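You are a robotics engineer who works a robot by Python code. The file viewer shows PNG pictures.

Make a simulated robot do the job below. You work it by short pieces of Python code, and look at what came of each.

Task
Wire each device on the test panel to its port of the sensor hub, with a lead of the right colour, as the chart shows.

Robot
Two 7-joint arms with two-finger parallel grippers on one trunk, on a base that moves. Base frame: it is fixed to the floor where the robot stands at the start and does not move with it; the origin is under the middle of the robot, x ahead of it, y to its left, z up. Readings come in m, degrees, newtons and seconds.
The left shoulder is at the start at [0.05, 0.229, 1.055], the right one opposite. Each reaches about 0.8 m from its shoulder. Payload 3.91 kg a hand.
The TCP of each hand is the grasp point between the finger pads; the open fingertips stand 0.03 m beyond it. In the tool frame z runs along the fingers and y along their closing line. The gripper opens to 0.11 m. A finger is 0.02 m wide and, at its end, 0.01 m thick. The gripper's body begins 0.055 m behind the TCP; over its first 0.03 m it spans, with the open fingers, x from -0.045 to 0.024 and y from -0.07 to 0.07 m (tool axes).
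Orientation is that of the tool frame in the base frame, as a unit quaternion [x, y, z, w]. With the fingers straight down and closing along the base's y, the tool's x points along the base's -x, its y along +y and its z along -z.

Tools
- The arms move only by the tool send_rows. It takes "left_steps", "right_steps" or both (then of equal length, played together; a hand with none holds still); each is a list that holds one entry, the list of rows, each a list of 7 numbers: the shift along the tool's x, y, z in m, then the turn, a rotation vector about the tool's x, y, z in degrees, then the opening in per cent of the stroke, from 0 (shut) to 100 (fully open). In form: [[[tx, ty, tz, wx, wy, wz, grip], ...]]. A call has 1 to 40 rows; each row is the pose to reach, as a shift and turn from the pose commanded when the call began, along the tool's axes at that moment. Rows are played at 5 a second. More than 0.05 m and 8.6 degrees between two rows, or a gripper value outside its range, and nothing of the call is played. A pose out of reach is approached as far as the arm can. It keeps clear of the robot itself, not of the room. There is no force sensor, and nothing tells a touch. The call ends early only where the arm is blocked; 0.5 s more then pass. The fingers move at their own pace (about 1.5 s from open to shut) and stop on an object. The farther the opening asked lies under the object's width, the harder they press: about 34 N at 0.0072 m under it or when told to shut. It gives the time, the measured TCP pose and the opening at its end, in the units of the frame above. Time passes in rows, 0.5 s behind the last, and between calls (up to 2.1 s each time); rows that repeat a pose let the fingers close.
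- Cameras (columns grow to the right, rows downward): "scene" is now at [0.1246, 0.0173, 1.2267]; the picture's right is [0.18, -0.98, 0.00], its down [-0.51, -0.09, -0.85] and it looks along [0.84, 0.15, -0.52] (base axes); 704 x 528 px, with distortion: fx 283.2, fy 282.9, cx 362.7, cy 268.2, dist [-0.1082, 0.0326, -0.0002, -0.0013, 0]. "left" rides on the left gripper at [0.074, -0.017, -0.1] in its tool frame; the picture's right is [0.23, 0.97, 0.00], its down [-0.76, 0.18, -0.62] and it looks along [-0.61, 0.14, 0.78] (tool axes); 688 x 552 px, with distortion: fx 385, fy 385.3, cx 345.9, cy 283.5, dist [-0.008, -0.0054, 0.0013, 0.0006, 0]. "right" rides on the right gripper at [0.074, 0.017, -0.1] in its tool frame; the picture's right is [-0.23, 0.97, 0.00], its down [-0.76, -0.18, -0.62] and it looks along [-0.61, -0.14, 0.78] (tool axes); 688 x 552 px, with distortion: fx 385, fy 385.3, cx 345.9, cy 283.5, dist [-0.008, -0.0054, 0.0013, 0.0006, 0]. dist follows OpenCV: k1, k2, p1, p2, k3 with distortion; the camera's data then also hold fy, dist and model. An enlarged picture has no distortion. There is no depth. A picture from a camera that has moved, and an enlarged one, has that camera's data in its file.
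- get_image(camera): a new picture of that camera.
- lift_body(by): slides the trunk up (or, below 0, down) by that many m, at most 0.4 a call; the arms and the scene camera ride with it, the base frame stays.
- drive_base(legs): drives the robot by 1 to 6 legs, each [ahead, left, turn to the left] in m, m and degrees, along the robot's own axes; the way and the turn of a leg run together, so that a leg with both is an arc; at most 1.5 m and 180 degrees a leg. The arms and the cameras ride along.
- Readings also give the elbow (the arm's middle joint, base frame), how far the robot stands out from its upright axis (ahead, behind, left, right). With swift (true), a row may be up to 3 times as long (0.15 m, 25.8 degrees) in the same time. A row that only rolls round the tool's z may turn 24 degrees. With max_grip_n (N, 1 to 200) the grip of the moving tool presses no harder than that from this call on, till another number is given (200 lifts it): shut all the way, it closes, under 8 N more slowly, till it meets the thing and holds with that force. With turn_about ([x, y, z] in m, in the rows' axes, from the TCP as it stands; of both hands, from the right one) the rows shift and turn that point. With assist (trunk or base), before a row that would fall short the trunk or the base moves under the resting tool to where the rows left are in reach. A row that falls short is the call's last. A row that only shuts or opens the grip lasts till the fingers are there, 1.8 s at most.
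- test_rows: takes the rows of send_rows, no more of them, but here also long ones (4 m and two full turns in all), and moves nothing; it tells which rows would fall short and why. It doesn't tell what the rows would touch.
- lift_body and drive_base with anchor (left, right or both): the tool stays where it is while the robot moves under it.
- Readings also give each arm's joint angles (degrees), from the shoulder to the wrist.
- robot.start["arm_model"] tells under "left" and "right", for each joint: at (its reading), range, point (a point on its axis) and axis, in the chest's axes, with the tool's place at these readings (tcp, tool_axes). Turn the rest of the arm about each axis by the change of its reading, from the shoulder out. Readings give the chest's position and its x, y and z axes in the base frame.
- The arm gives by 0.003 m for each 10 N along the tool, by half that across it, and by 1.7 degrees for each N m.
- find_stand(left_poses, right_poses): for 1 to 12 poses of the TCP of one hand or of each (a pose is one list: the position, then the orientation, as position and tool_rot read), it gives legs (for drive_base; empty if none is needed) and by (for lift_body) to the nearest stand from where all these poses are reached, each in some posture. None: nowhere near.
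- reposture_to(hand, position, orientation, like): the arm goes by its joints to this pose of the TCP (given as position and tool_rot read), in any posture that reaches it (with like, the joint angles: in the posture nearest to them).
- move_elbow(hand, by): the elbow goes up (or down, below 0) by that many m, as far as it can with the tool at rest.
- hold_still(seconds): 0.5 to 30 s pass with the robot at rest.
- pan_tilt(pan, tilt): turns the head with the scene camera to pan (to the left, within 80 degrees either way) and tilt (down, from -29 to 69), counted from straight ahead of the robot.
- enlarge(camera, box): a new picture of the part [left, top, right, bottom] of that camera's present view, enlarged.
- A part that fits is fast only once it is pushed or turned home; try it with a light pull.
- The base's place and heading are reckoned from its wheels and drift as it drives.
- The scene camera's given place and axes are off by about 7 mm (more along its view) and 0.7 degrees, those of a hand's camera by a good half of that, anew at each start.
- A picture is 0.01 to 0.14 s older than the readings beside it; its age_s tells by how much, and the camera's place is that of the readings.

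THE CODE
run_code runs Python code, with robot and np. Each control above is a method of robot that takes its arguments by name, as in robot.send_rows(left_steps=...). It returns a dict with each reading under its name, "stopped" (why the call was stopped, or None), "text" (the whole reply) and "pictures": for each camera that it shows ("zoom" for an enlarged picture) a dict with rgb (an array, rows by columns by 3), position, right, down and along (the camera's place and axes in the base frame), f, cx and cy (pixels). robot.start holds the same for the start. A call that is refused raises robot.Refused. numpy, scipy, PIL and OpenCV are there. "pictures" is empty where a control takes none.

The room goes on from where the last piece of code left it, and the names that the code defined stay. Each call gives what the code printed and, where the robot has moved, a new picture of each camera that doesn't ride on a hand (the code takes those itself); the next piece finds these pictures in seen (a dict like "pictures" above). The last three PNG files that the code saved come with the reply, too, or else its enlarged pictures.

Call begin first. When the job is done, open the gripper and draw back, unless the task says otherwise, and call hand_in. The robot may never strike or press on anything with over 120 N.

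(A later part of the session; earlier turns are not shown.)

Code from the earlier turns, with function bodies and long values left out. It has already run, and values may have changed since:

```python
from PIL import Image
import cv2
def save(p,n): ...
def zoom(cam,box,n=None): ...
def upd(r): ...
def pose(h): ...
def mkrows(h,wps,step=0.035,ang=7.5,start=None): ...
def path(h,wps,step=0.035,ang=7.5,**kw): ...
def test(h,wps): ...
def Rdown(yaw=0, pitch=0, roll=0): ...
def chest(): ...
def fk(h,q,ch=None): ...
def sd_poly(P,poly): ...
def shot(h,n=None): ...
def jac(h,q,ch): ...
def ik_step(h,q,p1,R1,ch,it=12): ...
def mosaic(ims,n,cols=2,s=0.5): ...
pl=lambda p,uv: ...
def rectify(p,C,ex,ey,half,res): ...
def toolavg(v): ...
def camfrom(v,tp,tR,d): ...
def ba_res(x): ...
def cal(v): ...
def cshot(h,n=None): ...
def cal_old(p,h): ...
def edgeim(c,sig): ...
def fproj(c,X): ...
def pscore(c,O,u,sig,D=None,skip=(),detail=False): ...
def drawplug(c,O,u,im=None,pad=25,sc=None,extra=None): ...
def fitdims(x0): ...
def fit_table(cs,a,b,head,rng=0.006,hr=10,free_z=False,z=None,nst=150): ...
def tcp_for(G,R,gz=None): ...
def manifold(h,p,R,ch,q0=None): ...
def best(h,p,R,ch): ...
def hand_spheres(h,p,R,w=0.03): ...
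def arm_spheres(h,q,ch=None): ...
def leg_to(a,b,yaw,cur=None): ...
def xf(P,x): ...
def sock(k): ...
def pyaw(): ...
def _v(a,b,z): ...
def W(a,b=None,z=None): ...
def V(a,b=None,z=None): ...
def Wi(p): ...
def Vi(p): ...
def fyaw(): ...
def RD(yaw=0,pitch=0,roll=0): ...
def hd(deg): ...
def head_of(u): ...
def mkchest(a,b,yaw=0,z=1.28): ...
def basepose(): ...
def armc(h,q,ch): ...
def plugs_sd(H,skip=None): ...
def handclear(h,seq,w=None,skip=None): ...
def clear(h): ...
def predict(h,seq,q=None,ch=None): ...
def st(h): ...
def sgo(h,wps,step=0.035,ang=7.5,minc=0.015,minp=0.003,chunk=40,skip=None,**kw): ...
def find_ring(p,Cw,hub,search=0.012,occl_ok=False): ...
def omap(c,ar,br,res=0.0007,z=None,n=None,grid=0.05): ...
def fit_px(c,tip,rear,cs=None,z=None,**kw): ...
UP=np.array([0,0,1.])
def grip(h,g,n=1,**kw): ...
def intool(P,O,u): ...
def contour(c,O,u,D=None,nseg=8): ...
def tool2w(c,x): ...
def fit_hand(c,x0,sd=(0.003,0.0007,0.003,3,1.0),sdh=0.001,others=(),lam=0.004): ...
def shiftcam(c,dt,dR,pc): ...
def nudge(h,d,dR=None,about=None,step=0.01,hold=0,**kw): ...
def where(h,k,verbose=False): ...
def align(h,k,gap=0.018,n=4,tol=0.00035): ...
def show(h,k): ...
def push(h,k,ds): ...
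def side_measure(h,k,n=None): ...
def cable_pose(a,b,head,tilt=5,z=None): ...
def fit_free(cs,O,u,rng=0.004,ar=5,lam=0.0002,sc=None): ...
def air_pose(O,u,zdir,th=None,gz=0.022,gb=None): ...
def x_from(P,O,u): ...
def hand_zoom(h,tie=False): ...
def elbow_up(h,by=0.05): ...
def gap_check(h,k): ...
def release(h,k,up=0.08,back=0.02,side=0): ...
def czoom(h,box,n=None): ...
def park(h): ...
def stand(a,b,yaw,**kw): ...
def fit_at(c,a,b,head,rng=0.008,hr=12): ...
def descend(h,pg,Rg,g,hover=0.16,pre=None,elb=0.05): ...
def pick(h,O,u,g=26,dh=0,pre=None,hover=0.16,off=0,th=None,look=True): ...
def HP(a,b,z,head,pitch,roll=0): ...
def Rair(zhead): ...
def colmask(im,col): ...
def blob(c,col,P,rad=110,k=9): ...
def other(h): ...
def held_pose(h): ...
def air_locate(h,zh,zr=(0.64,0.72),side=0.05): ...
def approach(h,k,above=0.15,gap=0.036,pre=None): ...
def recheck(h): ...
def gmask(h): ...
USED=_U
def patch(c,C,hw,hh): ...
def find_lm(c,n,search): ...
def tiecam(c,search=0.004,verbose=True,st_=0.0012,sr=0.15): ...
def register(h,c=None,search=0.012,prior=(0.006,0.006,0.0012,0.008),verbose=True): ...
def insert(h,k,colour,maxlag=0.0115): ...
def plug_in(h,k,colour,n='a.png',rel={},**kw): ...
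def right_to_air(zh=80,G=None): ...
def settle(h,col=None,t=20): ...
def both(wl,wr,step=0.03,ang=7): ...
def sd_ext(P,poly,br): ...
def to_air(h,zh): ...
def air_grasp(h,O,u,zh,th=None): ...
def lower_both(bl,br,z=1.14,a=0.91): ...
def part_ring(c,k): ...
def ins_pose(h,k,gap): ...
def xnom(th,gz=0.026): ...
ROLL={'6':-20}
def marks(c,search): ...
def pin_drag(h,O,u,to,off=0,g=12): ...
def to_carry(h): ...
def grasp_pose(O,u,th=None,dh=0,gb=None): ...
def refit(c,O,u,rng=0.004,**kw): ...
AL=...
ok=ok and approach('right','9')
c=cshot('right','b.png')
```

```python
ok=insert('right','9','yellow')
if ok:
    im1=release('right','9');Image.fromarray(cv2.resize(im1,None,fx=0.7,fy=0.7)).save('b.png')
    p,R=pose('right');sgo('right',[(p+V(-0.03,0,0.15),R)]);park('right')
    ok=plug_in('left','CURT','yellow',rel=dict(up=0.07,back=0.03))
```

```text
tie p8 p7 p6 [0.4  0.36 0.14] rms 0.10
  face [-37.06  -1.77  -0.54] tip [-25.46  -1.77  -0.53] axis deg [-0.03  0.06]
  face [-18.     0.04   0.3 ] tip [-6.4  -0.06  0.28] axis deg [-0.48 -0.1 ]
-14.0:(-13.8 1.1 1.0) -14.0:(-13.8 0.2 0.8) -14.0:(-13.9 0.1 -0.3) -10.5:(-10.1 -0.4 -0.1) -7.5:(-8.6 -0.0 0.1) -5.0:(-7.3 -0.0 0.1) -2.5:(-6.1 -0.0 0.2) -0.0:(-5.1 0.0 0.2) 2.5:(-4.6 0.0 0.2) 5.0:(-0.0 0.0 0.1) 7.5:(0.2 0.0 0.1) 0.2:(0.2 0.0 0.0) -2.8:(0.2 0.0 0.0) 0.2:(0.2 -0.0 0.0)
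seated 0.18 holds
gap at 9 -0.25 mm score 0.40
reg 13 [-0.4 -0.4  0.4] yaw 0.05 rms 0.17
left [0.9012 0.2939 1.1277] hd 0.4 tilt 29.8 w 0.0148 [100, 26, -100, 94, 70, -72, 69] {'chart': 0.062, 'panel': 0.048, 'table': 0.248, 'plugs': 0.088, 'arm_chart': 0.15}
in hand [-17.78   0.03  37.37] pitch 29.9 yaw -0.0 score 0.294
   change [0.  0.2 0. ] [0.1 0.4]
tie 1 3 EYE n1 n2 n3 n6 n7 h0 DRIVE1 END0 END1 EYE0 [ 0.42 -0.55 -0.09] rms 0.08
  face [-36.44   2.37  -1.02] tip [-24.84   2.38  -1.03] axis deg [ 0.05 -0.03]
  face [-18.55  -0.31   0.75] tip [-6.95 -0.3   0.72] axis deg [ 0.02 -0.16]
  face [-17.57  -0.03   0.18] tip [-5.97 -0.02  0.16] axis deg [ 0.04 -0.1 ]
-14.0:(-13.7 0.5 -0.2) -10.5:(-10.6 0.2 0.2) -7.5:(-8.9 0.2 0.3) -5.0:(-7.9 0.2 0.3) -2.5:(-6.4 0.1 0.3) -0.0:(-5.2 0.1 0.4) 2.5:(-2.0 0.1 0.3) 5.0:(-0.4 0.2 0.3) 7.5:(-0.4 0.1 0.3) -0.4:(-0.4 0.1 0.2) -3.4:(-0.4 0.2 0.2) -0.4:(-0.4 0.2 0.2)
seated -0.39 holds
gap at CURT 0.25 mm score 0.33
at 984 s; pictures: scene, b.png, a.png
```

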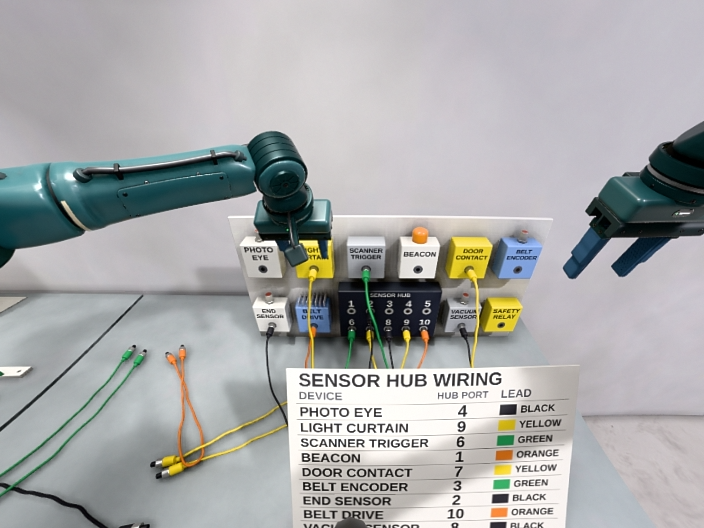

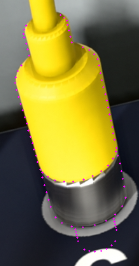

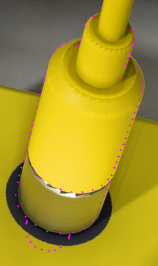

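```python
p,R=pose('left');sgo('left',[(p+V(-0.04,0,0.08),R)]);park('left')
stand(0.29,0.42,-8)
sgo('left',[HP(0.84,0.48,1.20,-15,20)+(100,)]);register('left',search=0.02);register('left')
sgo('left',[HP(0.76,0.50,1.06,-10,-12)]);c=cshot('left');omap(c,(0.58,0.92),(0.22,0.70),0.0005,n='a.png');st('left')
upd(robot.pan_tilt(pan=10,tilt=40))
```

```text
stand [ 0.288  0.423 -7.9  ]
reg 12 [1.4 4.4 0.1] yaw 0.40 rms 0.12
reg 12 [-0.   0.   0.1] yaw -0.00 rms 0.11
left [0.766  0.5003 1.0857] hd -10.0 tilt 11.9 w 0.1097 [94, 34, -98, 91, 104, -92, 55] {'chart': 0.137, 'panel': 0.143, 'table': 0.205, 'plugs': 0.201, 'arm_chart': 0.227}
at 997 s; pictures: scene, a.png
```

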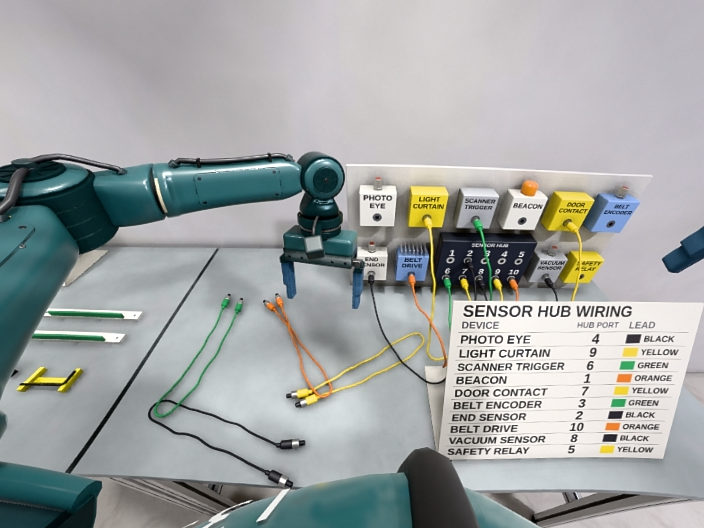

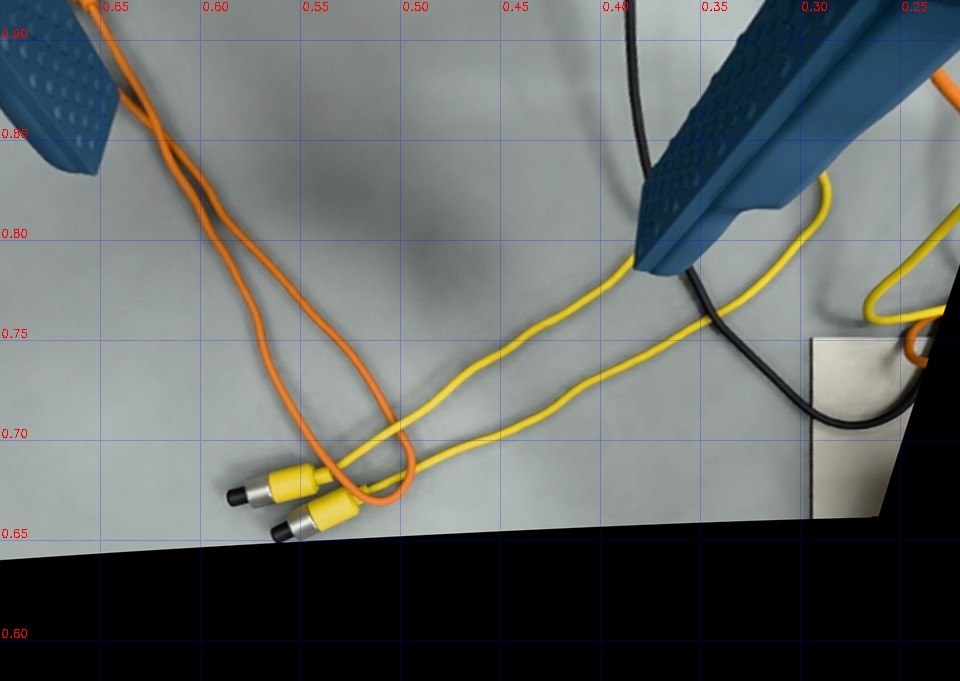

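```python
pg,Rg=cable_pose(0.7395,0.457,-62)
ok=sgo('left',[(pg+UP*0.12,Rg,20),(pg+UP*0.025,Rg)]) and sgo('left',[(pg,Rg)],step=0.008)
c=cshot('left');w=grip('left',0,2);print(w)
if 0.002<w<0.006:
    ok=sgo('left',[cable_pose(0.765,0.44,-62,z=0.90),cable_pose(0.79,0.45,-62,z=0.97),cable_pose(0.79,0.47,-70,z=1.04)],step=0.01)
upd(robot.hold_still(seconds=1));zoom('scene',[210,230,450,440],'a.png');save(cshot('left'),'b.png');st('left')
```

```text
0.003
left [0.7897 0.4724 1.0697] hd -69.6 tilt 4.7 w 0.003 [92, 35, -97, 96, 91, -79, 0] {'chart': 0.146, 'panel': 0.122, 'table': 0.189, 'plugs': 0.169, 'arm_chart': 0.21}
at 1008 s; pictures: scene, a.png, b.png
```

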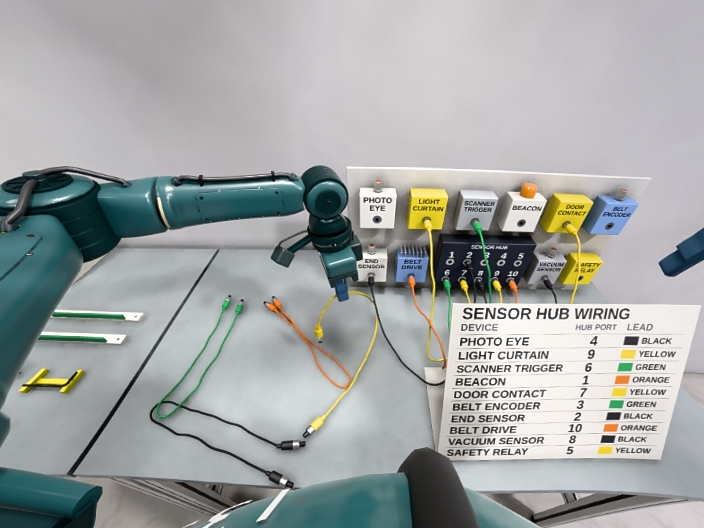

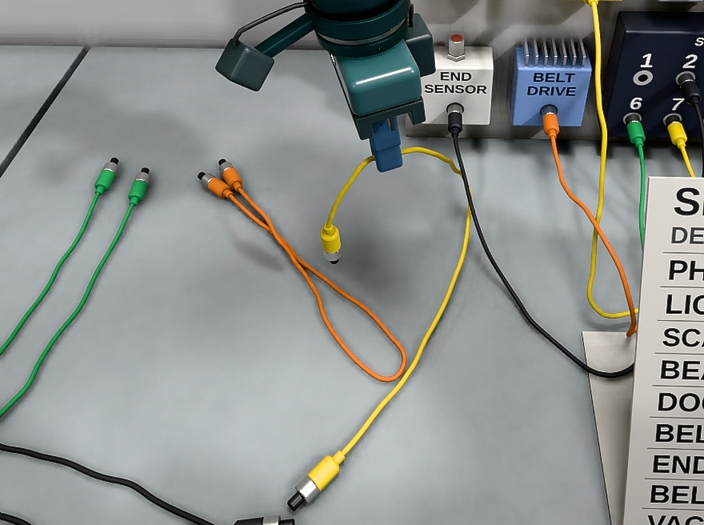

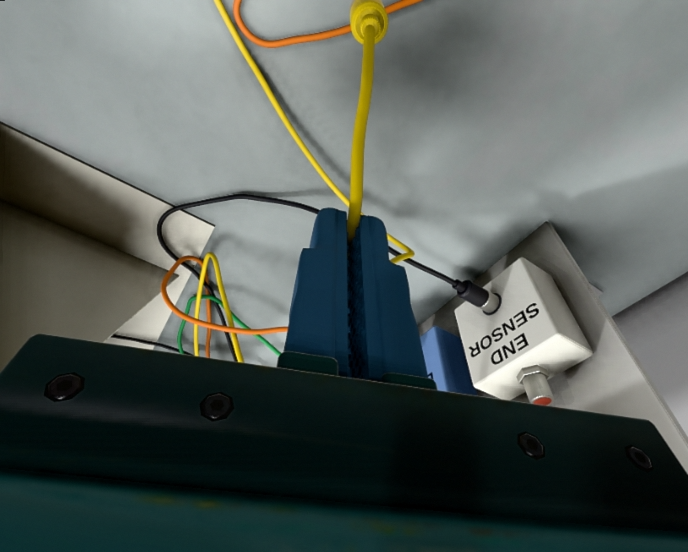

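```python
ok=sgo('left',[cable_pose(0.82,0.48,-150,z=1.0),cable_pose(0.83,0.49,-155,z=0.95),cable_pose(0.80,0.475,-155,z=0.90),cable_pose(0.785,0.465,-155,z=0.856)],step=0.015)
grip('left',18);p,R=pose('left')
ok=sgo('left',[(p+UP*0.05,R),HP(0.80,0.52,1.08,-80,0)+(60,),HP(0.84,0.52,1.12,0,-8)+(100,)]);c=cshot('left');omap(c,(0.55,1.02),(0.3,0.75),0.0008,n='a.png');st('left')
```

```text
left [0.8423 0.5189 1.1455] hd 0.2 tilt 8.2 w 0.1096 [99, 31, -95, 74, 104, -97, 52] {'chart': 0.198, 'panel': 0.082, 'table': 0.265, 'plugs': 0.173, 'arm_chart': 0.308}
at 1022 s; pictures: scene, a.png
```

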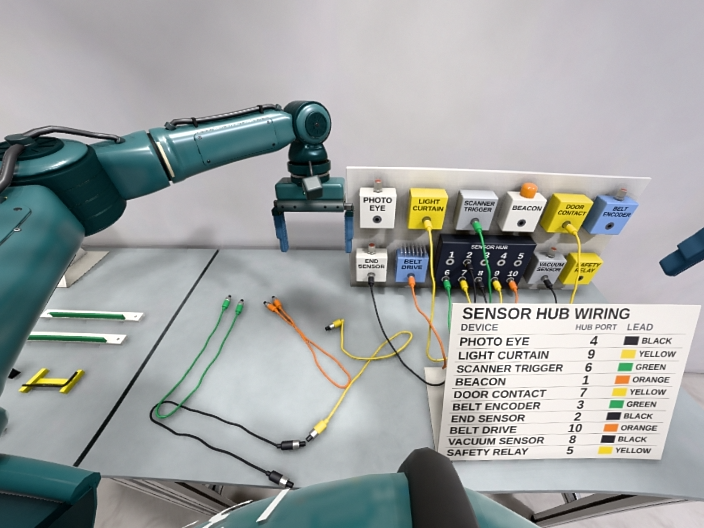

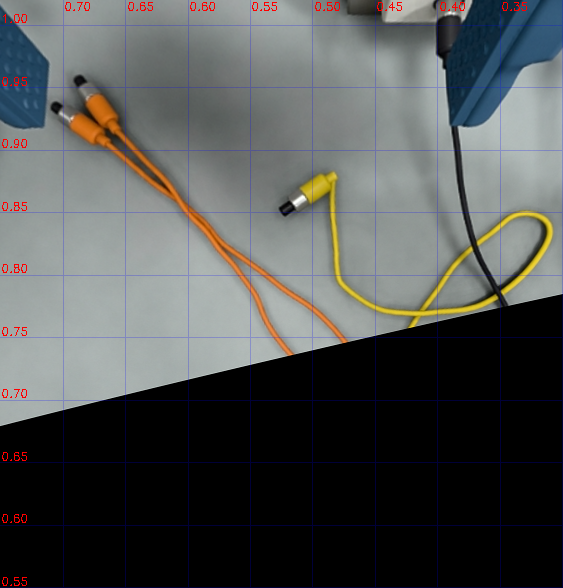

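```python
ok=sgo('left',[HP(0.68,0.52,1.04,-20,-5)+(70,)]);c=cshot('left');omap(c,(0.52,0.76),(0.40,0.68),0.0005,n='b.png');st('left')
```

```text
left [0.6813 0.52   1.0676] hd -19.9 tilt 4.6 w 0.0767 [95, 44, -100, 119, 94, -85, 62] {'chart': 0.164, 'panel': 0.238, 'table': 0.187, 'plugs': 0.277, 'arm_chart': 0.217}
at 1023 s; pictures: scene, b.png
```

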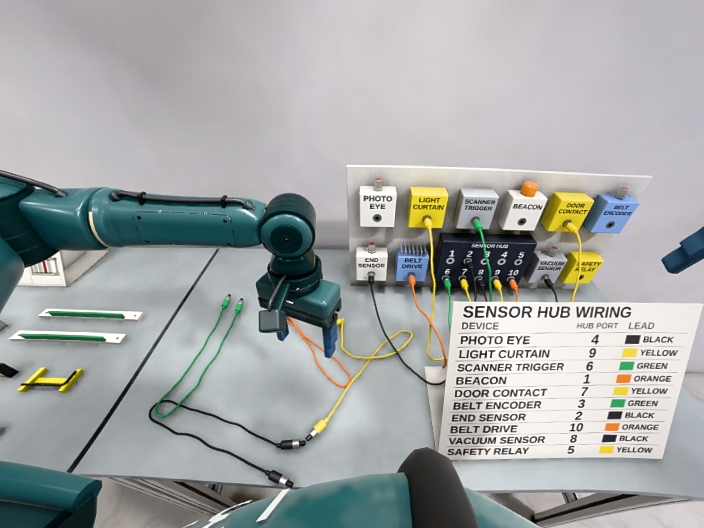

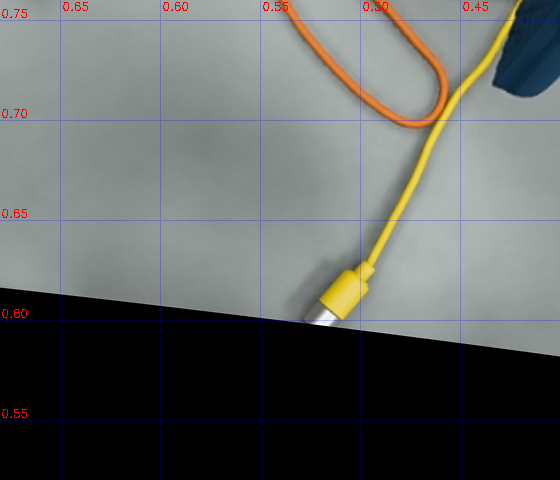

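```python
A_=fit_at(c,0.606,0.514,137)
ok=pick('left',*A_,pre=[HP(0.64,0.50,1.04,-100,0)+(26,),HP(0.63,0.50,1.03,-170,10)]);st('left')
if ok:
    ok=sgo('left',[HP(0.58,0.60,0.93,135,20),HP(0.58,0.70,1.0,130,20)],step=0.015);st('left');zoom('scene',[150,230,450,480],'b.png')
```

```text
plug face [0.5961 0.5226 0.858 ] head 139.3 score 0.228
refit [0.5962 0.5244 0.858 ] head 139.2 score 0.320 moved [0.1 1.8 0. ]
width 0.0143 off target [ 0.5 -0.8 -0. ]
in hand [-21.74   0.04  34.18] pitch 19.9 yaw 0.3 score 0.363
expected [-21.1   0.   33.6]
left [0.6201 0.5041 0.9227] hd 138.9 tilt 20.0 w 0.0143 [77, 30, -110, 109, 85, -82, -133] {'chart': 0.12, 'panel': 0.23, 'table': 0.042, 'plugs': 0.195, 'arm_chart': 0.131}
left [0.586  0.6915 1.0243] hd 130.3 tilt 19.7 w 0.0143 [93, 74, -112, 136, 84, -94, -158] {'chart': 0.301, 'panel': 0.309, 'table': 0.144, 'plugs': 0.338, 'arm_chart': 0.327}
at 1040 s; pictures: scene, a.png, b.png
```

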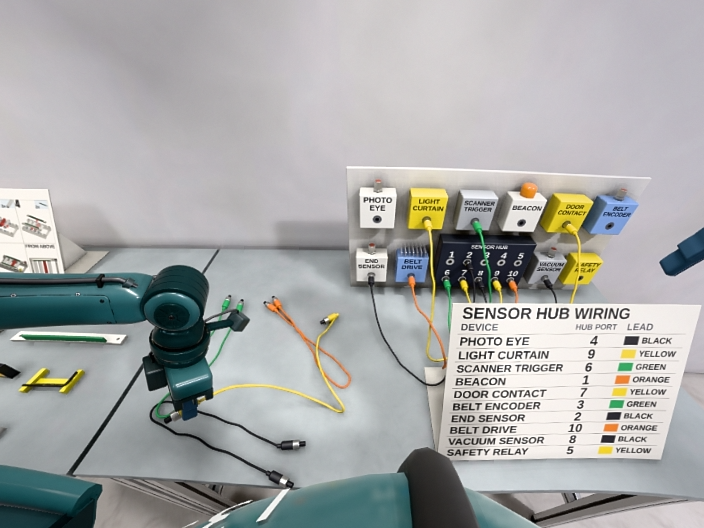

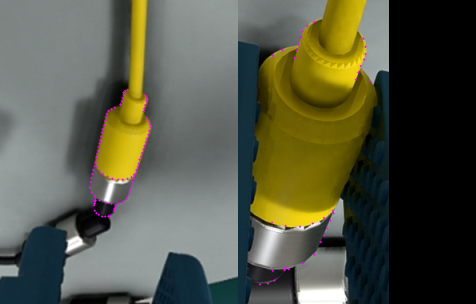

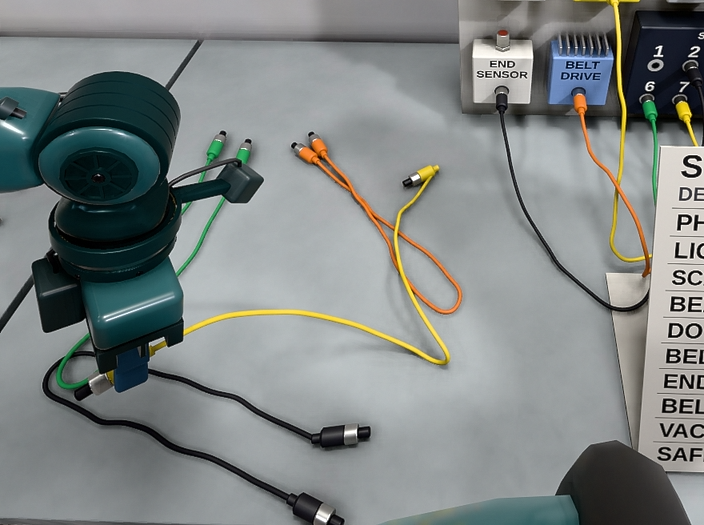

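```python
wps=[HP(0.66,0.62,1.12,-150,10),HP(0.72,0.60,1.22,-70,10),HP(0.77,0.57,1.32,0,35),HP(0.80,0.55,1.46,0,60)]
ok=sgo('left',wps,step=0.025) and sgo('left',[HP(0.79,0.54,1.68,-5,90),HP(0.76,0.52,1.875,-12,108)],step=0.018);st('left')
upd(robot.pan_tilt(pan=12,tilt=22))
ok=ok and to_air('right',82)
if ok: settle('right');AL=air_locate('right',82)
```

```text
left [0.7347 0.5256 1.8655] hd -12.3 tilt 108.0 w 0.0143 [155, 22, -79, 55, 62, -61, 37] {'chart': 0.642, 'panel': 0.609, 'table': 0.881, 'plugs': 0.714, 'arm_chart': 0.44}
motion px 0
free [0.754  0.5217 1.2259] [ 0.0137  0.0379 -0.9992] score 0.298
hang [  -4.3    1.2 -615.5]
free [0.7544 0.5229 1.2252] [ 0.005   0.0381 -0.9993] score 0.288
at 1084 s; pictures: scene, a.png
```

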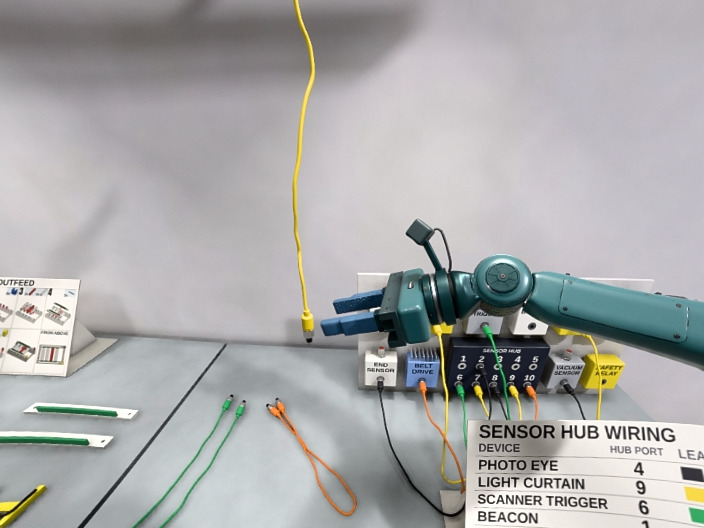

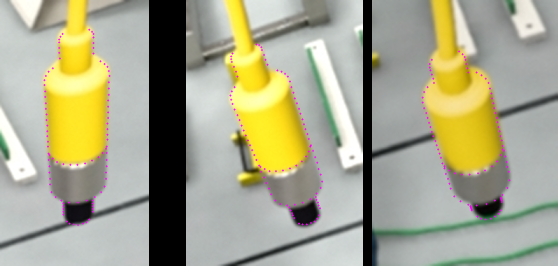

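```python
ok=air_grasp('right',*AL) and to_carry('right')
ROLL['5']=-6
if ok:
    stand(0.335,-0.03,-3);upd(robot.pan_tilt(pan=5,tilt=33))
    ok=lower_both(0.05,-0.18,z=None,a=0.90);upd(robot.hold_still(seconds=1));zoom('scene',[200,200,520,420],'b.png')
    print(best('left',*ins_pose('left','5',0.03),chest()),best('right',*ins_pose('right','RELAY',0.03),chest()),handclear('left',[(*ins_pose('left','5',g),27) for g in(0,0.02,0.036)]))
```

```text
width 0.0146 expected [-20.3   0.   29.4] 20.0
in hand [-20.49   0.33  29.38] pitch 18.2 yaw -0.1 score 0.378
!! stopped in leg 1: the robot was blocked (the scanner: something stands in the base's way); the commanded pose is now the measured one
stand [ 0.327 -0.027 -3.203]
reg 5 [-5.3 -3.9  1.1] yaw -0.20 rms 0.05
reg 5 [-0.   0.   1.1] yaw -0.01 rms 0.05
(0.103, 0.072, [112, 10, -144, 83, 105, -32, 69]) (0.094, 0.092, [95, 16, -128, 74, 87, -45, 61]) {'chart': 0.05, 'panel': 0.009, 'table': 0.128, 'plugs': 0.024}
at 1118 s; pictures: scene, a.png, b.png
```

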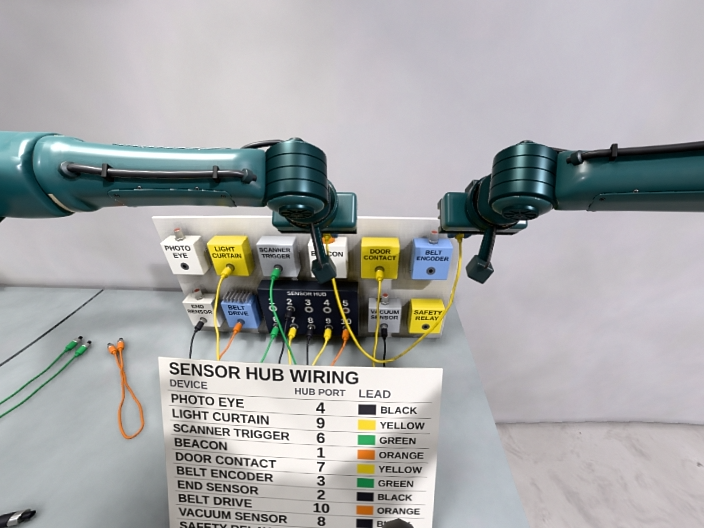

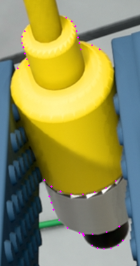

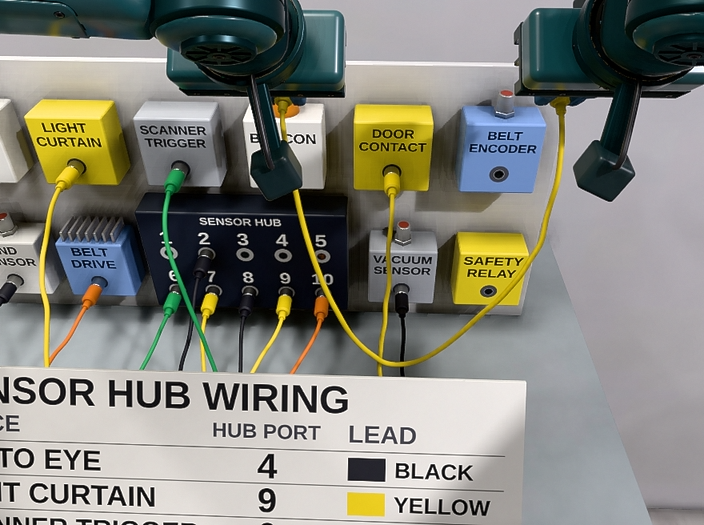

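```python
ok=both([HP(0.895,0.045,1.22,0,20),HP(0.895,0.045,1.14,0,20)],[HP(0.895,-0.17,1.22,0,20),HP(0.895,-0.17,1.10,0,20)],step=0.02,ang=5)
ok=ok and plug_in('left','5','yellow',rel=dict(up=0.08,back=0.025,side=0.008))
```

```text
reg 22 [ 0.9  0.1 -0.4] yaw -0.01 rms 0.07
left [0.9049 0.0378 1.0078] hd -0.1 tilt 20.7 w 0.0143 [89, 26, -107, 84, 74, -59, 70] {'chart': 0.051, 'panel': 0.045, 'table': 0.126, 'plugs': 0.041, 'arm_chart': 0.071}
in hand [-21.73  -0.06  34.3 ] pitch 20.0 yaw -0.1 score 0.349
   change [ 0.  -0.1  0.1] [ 0.1 -0.3]
tie 1 3 n7 n8 VAC0 [-0.19 -0.29  0.53] rms 0.05
  face [-35.45   0.93  -0.25] tip [-23.85   0.96  -0.29] axis deg [ 0.17 -0.21]
  face [-18.25   0.49   0.82] tip [-6.65  0.53  0.77] axis deg [ 0.18 -0.27]
  face [-18.19  -0.88  -0.38] tip [-6.59 -0.85 -0.44] axis deg [ 0.15 -0.31]
-14.0:(-13.5 -0.5 -0.8) -14.0:(-13.5 -0.7 0.0) -14.0:(-13.4 0.5 1.0) -14.0:(-14.3 -0.4 0.2) -10.5:(-10.3 0.1 0.1) -7.5:(-8.4 0.1 0.0) -5.0:(-6.6 0.1 0.1) -2.5:(-5.7 0.1 0.1) -0.0:(-4.6 0.1 0.2) 2.5:(-0.7 0.1 0.1) 5.0:(-0.4 0.1 0.1) -0.4:(-0.4 0.1 0.1) -3.4:(-0.4 0.1 0.1) -0.4:(-0.4 0.1 0.1)
seated -0.36 holds
gap at 5 0.75 mm score 0.41
at 1137 s; pictures: scene, a.png
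```

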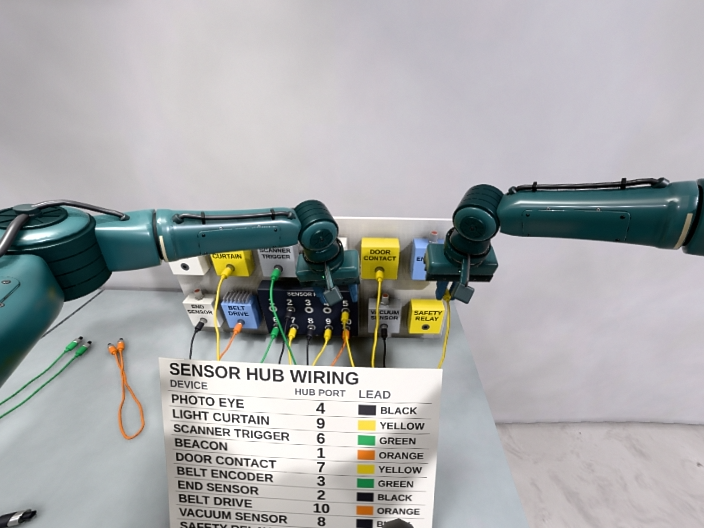

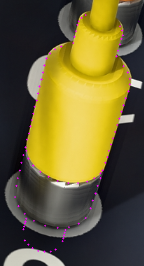

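```python
p,R=pose('left');sgo('left',[(p+V(-0.03,0,0.12),R)]);park('left')
ok=plug_in('right','RELAY','yellow')
```

```text
reg 4 [ 0.6  0.4 -0.7] yaw -0.03 rms 0.03
right [ 0.9065 -0.1654  0.9567] hd 0.2 tilt 19.0 w 0.0146 [91, 19, -121, 75, 80, -50, 61] {'chart': 0.093, 'panel': 0.042, 'table': 0.076, 'plugs': 0.077, 'arm_chart': 0.092}
in hand [-20.29   0.36  29.22] pitch 18.7 yaw -0.2 score 0.343
   change [ 0.2  0.  -0.1] [-0.4 -0.1]
tie pVAC [ 0.99 -0.7   0.86] rms 0.01
  face [-36.16  -0.59   1.2 ] tip [-24.56  -0.56   1.17] axis deg [ 0.15 -0.15]
  face [-17.41  -0.13  -0.03] tip [-5.81 -0.11 -0.05] axis deg [ 0.12 -0.12]
-14.0:(-14.3 -0.1 -0.0) -10.5:(-10.4 0.0 0.6) -7.5:(-8.9 0.0 0.6) -5.0:(-5.9 0.3 0.4) -2.5:(-5.9 0.1 0.7) -0.0:(-4.3 0.4 0.5) 2.5:(-2.0 0.2 0.7) 5.0:(0.1 0.2 0.7) 7.5:(0.9 0.7 0.1) 10.0:(-0.1 0.1 0.6) -0.1:(0.3 0.4 0.2) -3.1:(-0.2 0.1 0.5) -0.1:(-0.2 0.1 0.4)
seated 0.35 MOVED on pull
at 1155 s; pictures: scene, a.png
```

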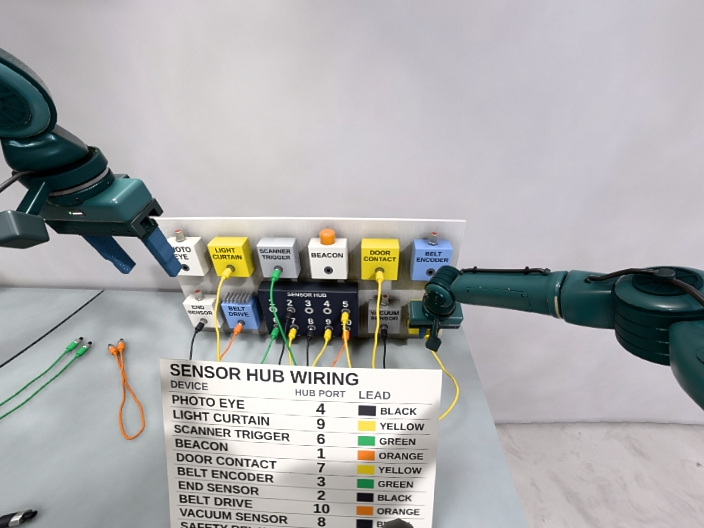

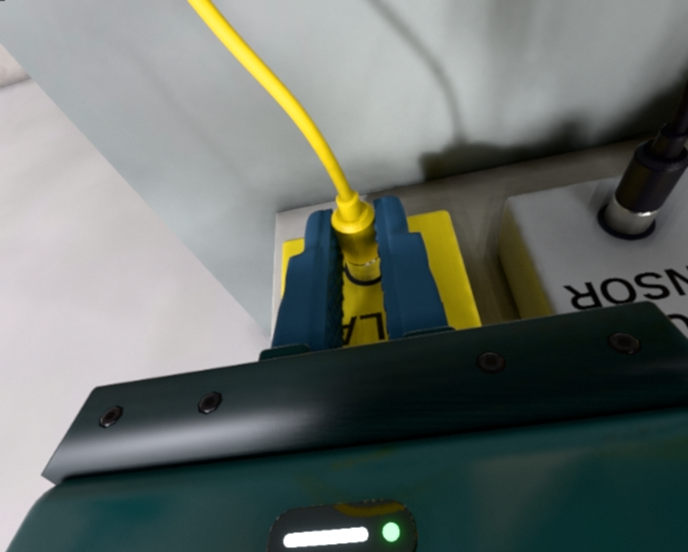

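```python
def pulltest(h,box=[320,250,400,345]):
    a=zoom(h,box)['rgb'].astype(np.float32).mean(2);nudge(h,V(-0.004,0,0),step=0.002);b=zoom(h,box)['rgb'].astype(np.float32).mean(2);nudge(h,V(0.004,0,0),step=0.002)
    H_,W_=a.shape;T=a[int(H_*0.62):int(H_*0.92),int(W_*0.36):int(W_*0.72)];m=cv2.matchTemplate(b,T,cv2.TM_CCOEFF_NORMED);_,sc,_,(x,y)=cv2.minMaxLoc(m)
    s=(box[3]-box[1])/H_;print('label shift px',(x-int(W_*0.36))*s,(y-int(H_*0.62))*s,'score',round(sc,2),'(1 mm is about 1.5 px)');return abs(y-int(H_*0.62))*s<0.9
if pulltest('right'):
    USED['RELAY']='yellow';Image.fromarray(release('right','RELAY')).save('a.png')
```

```text
label shift px 0.17335766423357665 0.17335766423357665 score 1.0 (1 mm is about 1.5 px)
gap at RELAY 0.50 mm score 0.34
at 1159 s; pictures: scene, a.png
```

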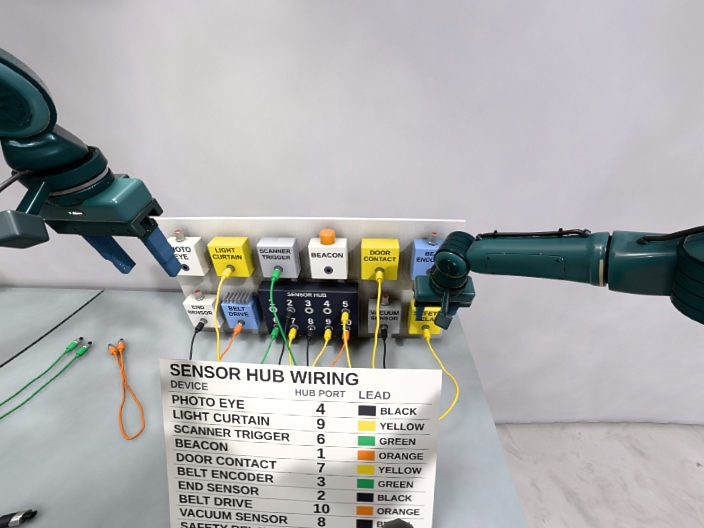

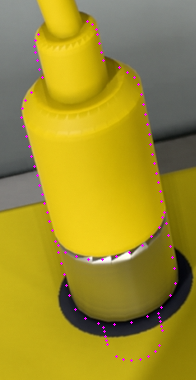

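```python
p,R=pose('right');sgo('right',[(p+V(-0.04,-0.02,0.15),R)]);park('right')
stand(0.31,0.52,-5)
sgo('left',[HP(0.84,0.52,1.20,-20,20)+(100,)]);register('left',search=0.02);register('left')
sgo('left',[HP(0.90,0.74,1.08,0,0)]);c=cshot('left');omap(c,(0.78,1.04),(0.56,0.92),0.0006,n='a.png');st('left')
upd(robot.pan_tilt(pan=15,tilt=40))
```

```text
stand [ 0.31   0.519 -5.053]
reg 13 [-0.4 -1.5  0.9] yaw 0.04 rms 0.07
reg 13 [-0.   0.   0.9] yaw 0.00 rms 0.06
left [0.9012 0.7413 1.1025] hd -0.0 tilt 0.4 w 0.1097 [99, 39, -103, 72, 99, -85, 36] {'chart': 0.414, 'panel': 0.205, 'table': 0.222, 'plugs': 0.292, 'arm_chart': 0.478}
at 1175 s; pictures: scene, a.png
```

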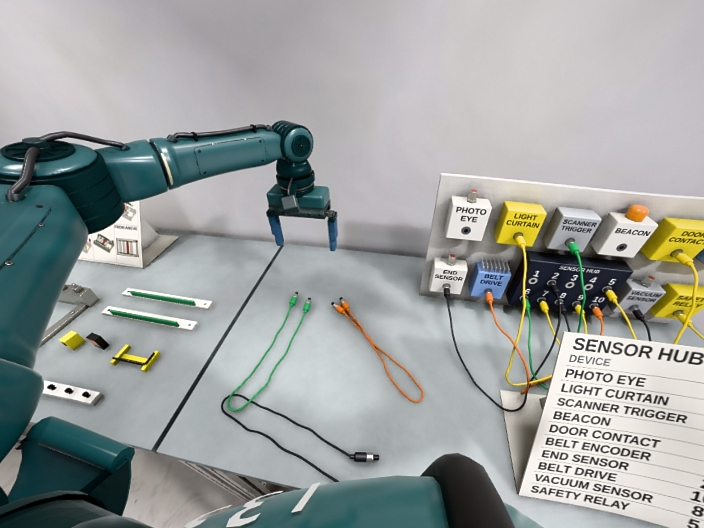

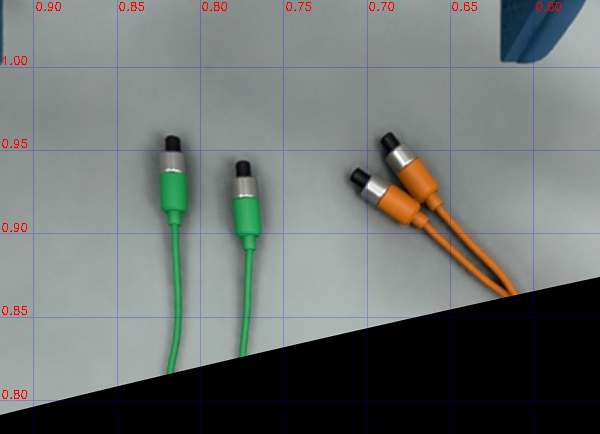

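```python
A_=fit_at(c,0.923,0.772,5)
ok=pick('left',*A_)
if ok:
    ok=sgo('left',[HP(0.93,0.77,1.05,0,20),HP(0.88,0.77,1.32,0,45)],step=0.02);st('left');zoom('scene',[160,230,440,490],'b.png')
```

```text
plug face [0.9315 0.7736 0.858 ] head 4.5 score 0.267
refit [0.9325 0.7739 0.858 ] head 4.5 score 0.268 moved [1.  0.2 0. ]
width 0.0146 off target [-1.9  0.1 -1.2]
in hand [-20.93  -0.05  33.15] pitch 20.2 yaw 0.1 score 0.337
expected [-21.8   0.   33.3]
left [0.86   0.7705 1.3392] hd 0.0 tilt 45.1 w 0.0145 [124, 60, -95, 107, 78, -80, 52] {'chart': 0.489, 'panel': 0.321, 'table': 0.463, 'plugs': 0.498, 'arm_chart': 0.513}
at 1188 s; pictures: scene, a.png, b.png
```

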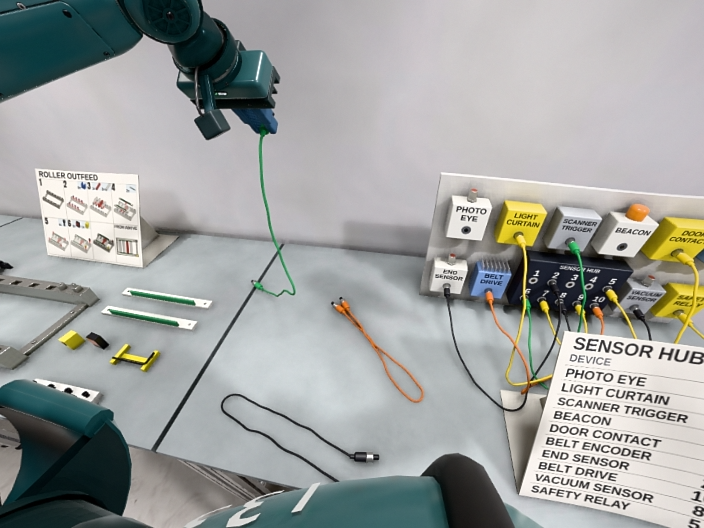

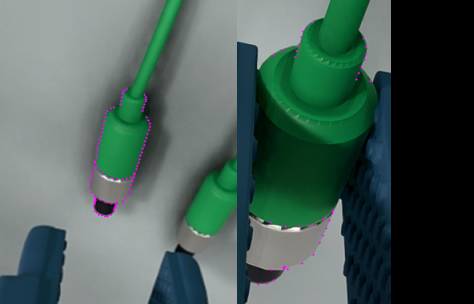

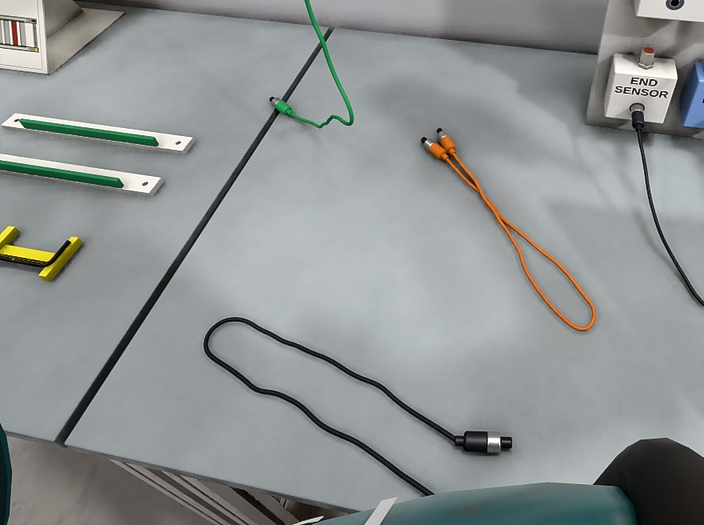

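```python
ok=sgo('left',[HP(0.88,0.82,1.48,5,65),HP(0.85,0.78,1.66,0,90),HP(0.78,0.62,1.875,-10,108)],step=0.016);st('left')
upd(robot.pan_tilt(pan=10,tilt=22))
ok=ok and to_air('right',84)
if ok: settle('right');AL=air_locate('right',84)
```

```text
left [0.7568 0.6219 1.8669] hd -9.7 tilt 108.2 w 0.0145 [154, 16, -78, 48, 62, -59, 36] {'chart': 0.68, 'panel': 0.612, 'table': 0.882, 'plugs': 0.741, 'arm_chart': 0.511}
motion px 0
free [0.7823 0.623  1.2176] [ 0.0452  0.0143 -0.9989] score 0.321
hang [   3.4    5.6 -624.7]
free [0.7823 0.6229 1.2175] [ 0.0441  0.0061 -0.999 ] score 0.327
at 1228 s; pictures: scene, a.png
```

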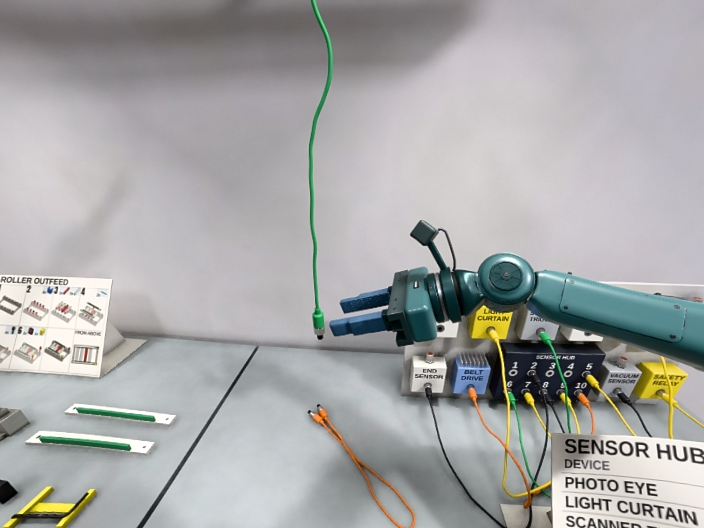

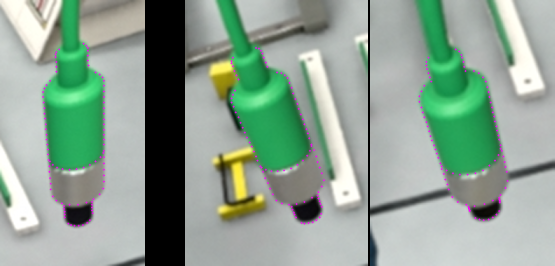

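```python
ok=air_grasp('right',*AL) and to_carry('right')
ROLL['3']=14
if ok:
    stand(0.325,0.02,-4);upd(robot.pan_tilt(pan=5,tilt=33))
    ok=lower_both(0.09,-0.17,z=None,a=0.89);upd(robot.hold_still(seconds=1));zoom('scene',[220,200,540,420],'b.png')
    print(best('left',*ins_pose('left','3',0.03),chest()),best('right',*ins_pose('right','ENC',0.03),chest()),handclear('left',[(*ins_pose('left','3',g),27) for g in(0,0.02,0.036)]))
```

```text
width 0.0145 expected [-21.3   0.   29.4] 20.0
in hand [-21.82   0.32  28.01] pitch 19.0 yaw -0.0 score 0.376
stand [ 0.327  0.021 -3.994]
reg 9 [ 0.1 -2.6  0.2] yaw -0.06 rms 0.11
reg 9 [0.2 0.1 0.1] yaw 0.02 rms 0.11
(0.098, 0.074, [110, 7, -143, 80, 96, -52, 71]) (0.188, 0.178, [126, 12, -147, 81, 125, -43, 41]) {'chart': 0.049, 'panel': 0.009, 'table': 0.124, 'plugs': 0.012}
at 1258 s; pictures: scene, a.png, b.png
```

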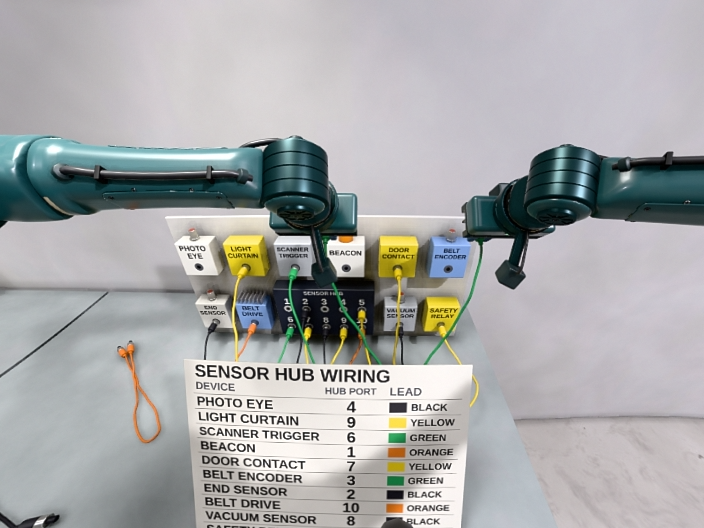

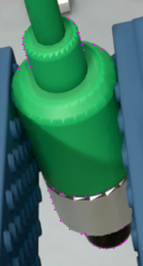

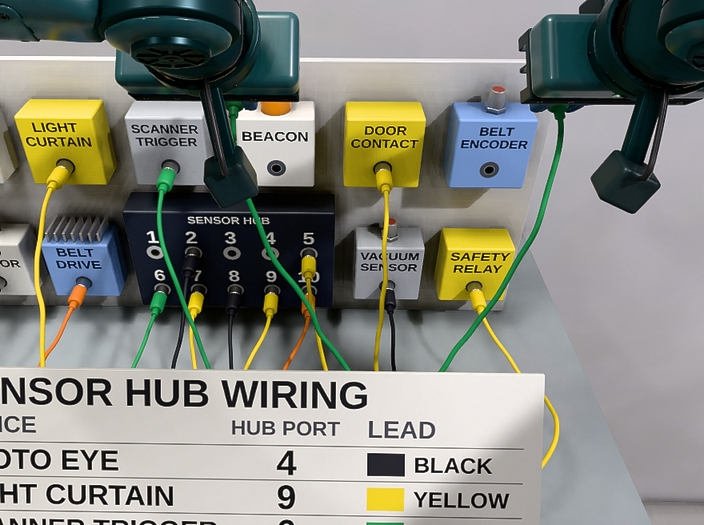

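```python
def approach(h,k,above=0.15,gap=0.036,pre=None):
    p,R=ins_pose(h,k,gap);ab=max(min(above,1.2-p[2]),0.05);sd=-np.tan(np.radians(ROLL.get(k,0)))*ab*0.7
    if not sgo(h,(pre or [])+[(p+UP*ab+V(-0.01,sd,0),R)]): return False
    x=register(h,search=0.02)
    if x is not None and np.abs(x[:2]).max()>0.003: register(h)
    p,R=ins_pose(h,k,gap)
    if predict(h,mkrows(h,[(p,R)]))[0]<0.06: elbow_up(h)
    ok=sgo(h,[(p,R)],step=0.02,chunk=3);st(h);return ok
ok=both([HP(0.895,0.09,1.22,0,20),HP(0.895,0.09,1.16,0,20)],[HP(0.895,-0.17,1.22,0,20),HP(0.895,-0.17,1.16,0,20)],step=0.02,ang=5)
ok=ok and approach('left','3');c=cshot('left','b.png');tiecam(c);x,im=recheck('left')
```

```text
reg 21 [-0.3 -0.  -0.3] yaw -0.01 rms 0.08
left [0.9055 0.1172 1.0092] hd -0.3 tilt 24.7 w 0.0145 [93, 20, -113, 82, 71, -74, 69] {'chart': 0.049, 'panel': 0.045, 'table': 0.127, 'plugs': 0.025, 'arm_chart': 0.078}
tie 1 4 n1 n3 n6 n9 n10 DRIVE0 [ 0.15 -0.57  1.22] rms 0.11
in hand [-20.92   0.01  33.  ] pitch 20.1 yaw 0.2 score 0.339
   change [ 0.   0.1 -0.1] [-0.2  0. ]
at 1265 s; pictures: scene, b.png
```

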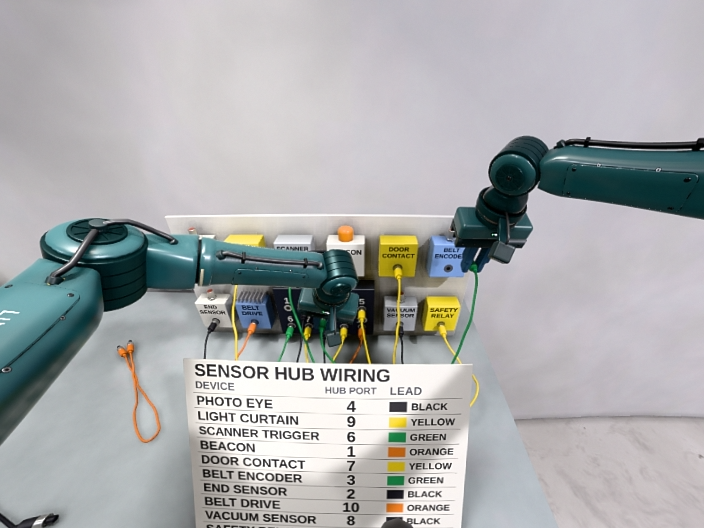

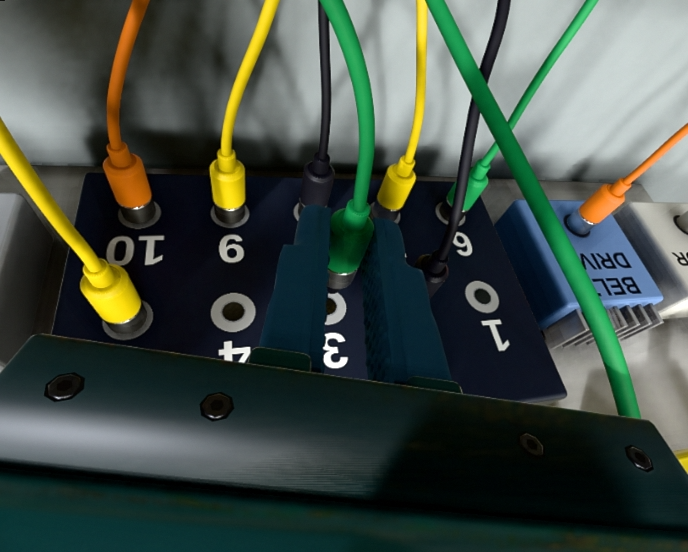

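```python
ok=insert('left','3','green')
if ok:
    grip('left',27);p,R=pose('left')
    ok=sgo('left',[(p+V(-0.008,-0.006,0.025),R),(p+V(-0.025,-0.022,0.075),R,45)],step=0.015,skip='3');im1=gap_check('left','3')
    p,R=pose('left');sgo('left',[(p+V(-0.02,-0.02,0.14),R)]);park('left')
    ok=plug_in('right','ENC','green',rel=dict(up=0.07,back=0.03));Image.fromarray(cv2.resize(im1,None,fx=0.7,fy=0.7)).save('b.png')
```

```text
tie 1 4 n1 n3 n6 n9 n10 DRIVE0 [ 0.22 -0.59  1.25] rms 0.10
  face [-35.07  -2.22   2.07] tip [-23.47  -2.24   2.11] axis deg [-0.13  0.2 ]
  face [-18.59   0.64   1.37] tip [-6.99  0.61  1.39] axis deg [-0.14  0.12]
  face [-17.4    0.7    0.46] tip [-5.8   0.68  0.49] axis deg [-0.11  0.16]
-14.0:(-15.3 -0.3 0.4) -10.5:(-10.0 0.1 0.1) -7.5:(-8.6 0.1 0.1) -5.0:(-7.2 0.1 0.2) -2.5:(-5.9 0.1 0.2) -0.0:(-4.9 0.0 0.2) 2.5:(-1.7 0.0 0.2) 5.0:(-0.5 0.1 0.2) 7.5:(-0.5 0.0 0.2) -0.5:(-0.5 0.0 0.1) -3.5:(-0.5 0.1 0.1) -0.5:(-0.5 0.1 0.1)
seated -0.47 holds
gap at 3 -0.25 mm score 0.33
reg 6 [ 0.1 -0.6  0.3] yaw -0.07 rms 0.09
right [ 0.9066 -0.1572  1.1251] hd -0.0 tilt 20.0 w 0.0144 [106, 28, -111, 83, 90, -66, 52] {'chart': 0.087, 'panel': 0.046, 'table': 0.245, 'plugs': 0.083, 'arm_chart': 0.178}
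in hand [-21.99   0.48  28.26] pitch 19.4 yaw 0.4 score 0.322
   change [ 0.1  0.2 -0.1] [-0.1  0.5]
tie n10 VAC0 VAC1 RELAY0 [ 0.1  -0.41  0.3 ] rms 0.07
  face [-35.26  -2.18   0.92] tip [-23.66  -2.19   1.01] axis deg [-0.03  0.45]
  face [-17.76   0.39  -0.88] tip [-6.16  0.42 -0.91] axis deg [ 0.14 -0.16]
  face [-18.28  -0.17  -0.46] tip [-6.68 -0.16 -0.47] axis deg [ 0.02 -0.03]
-14.0:(-13.5 -0.7 -1.3) -14.0:(-14.5 0.7 0.7) -14.0:(-14.3 -0.5 0.6) -14.0:(-14.5 0.4 -0.5) -10.5:(-10.2 0.4 -0.8) -7.5:(-8.1 -0.3 -0.3) -5.0:(-6.1 -0.3 -0.3) -2.5:(-5.2 -0.4 -0.3) -0.0:(-4.3 -0.4 -0.2) 2.5:(-1.5 -0.4 -0.2) 5.0:(0.4 -0.5 -0.2) 7.5:(0.4 -0.3 -0.2) 0.4:(0.3 -0.5 -0.3) -2.6:(0.3 -0.4 -0.3) 0.4:(0.4 -0.4 -0.3)
seated 0.35 holds
gap at ENC 0.25 mm score 0.36
at 1298 s; pictures: scene, a.png, b.png
```

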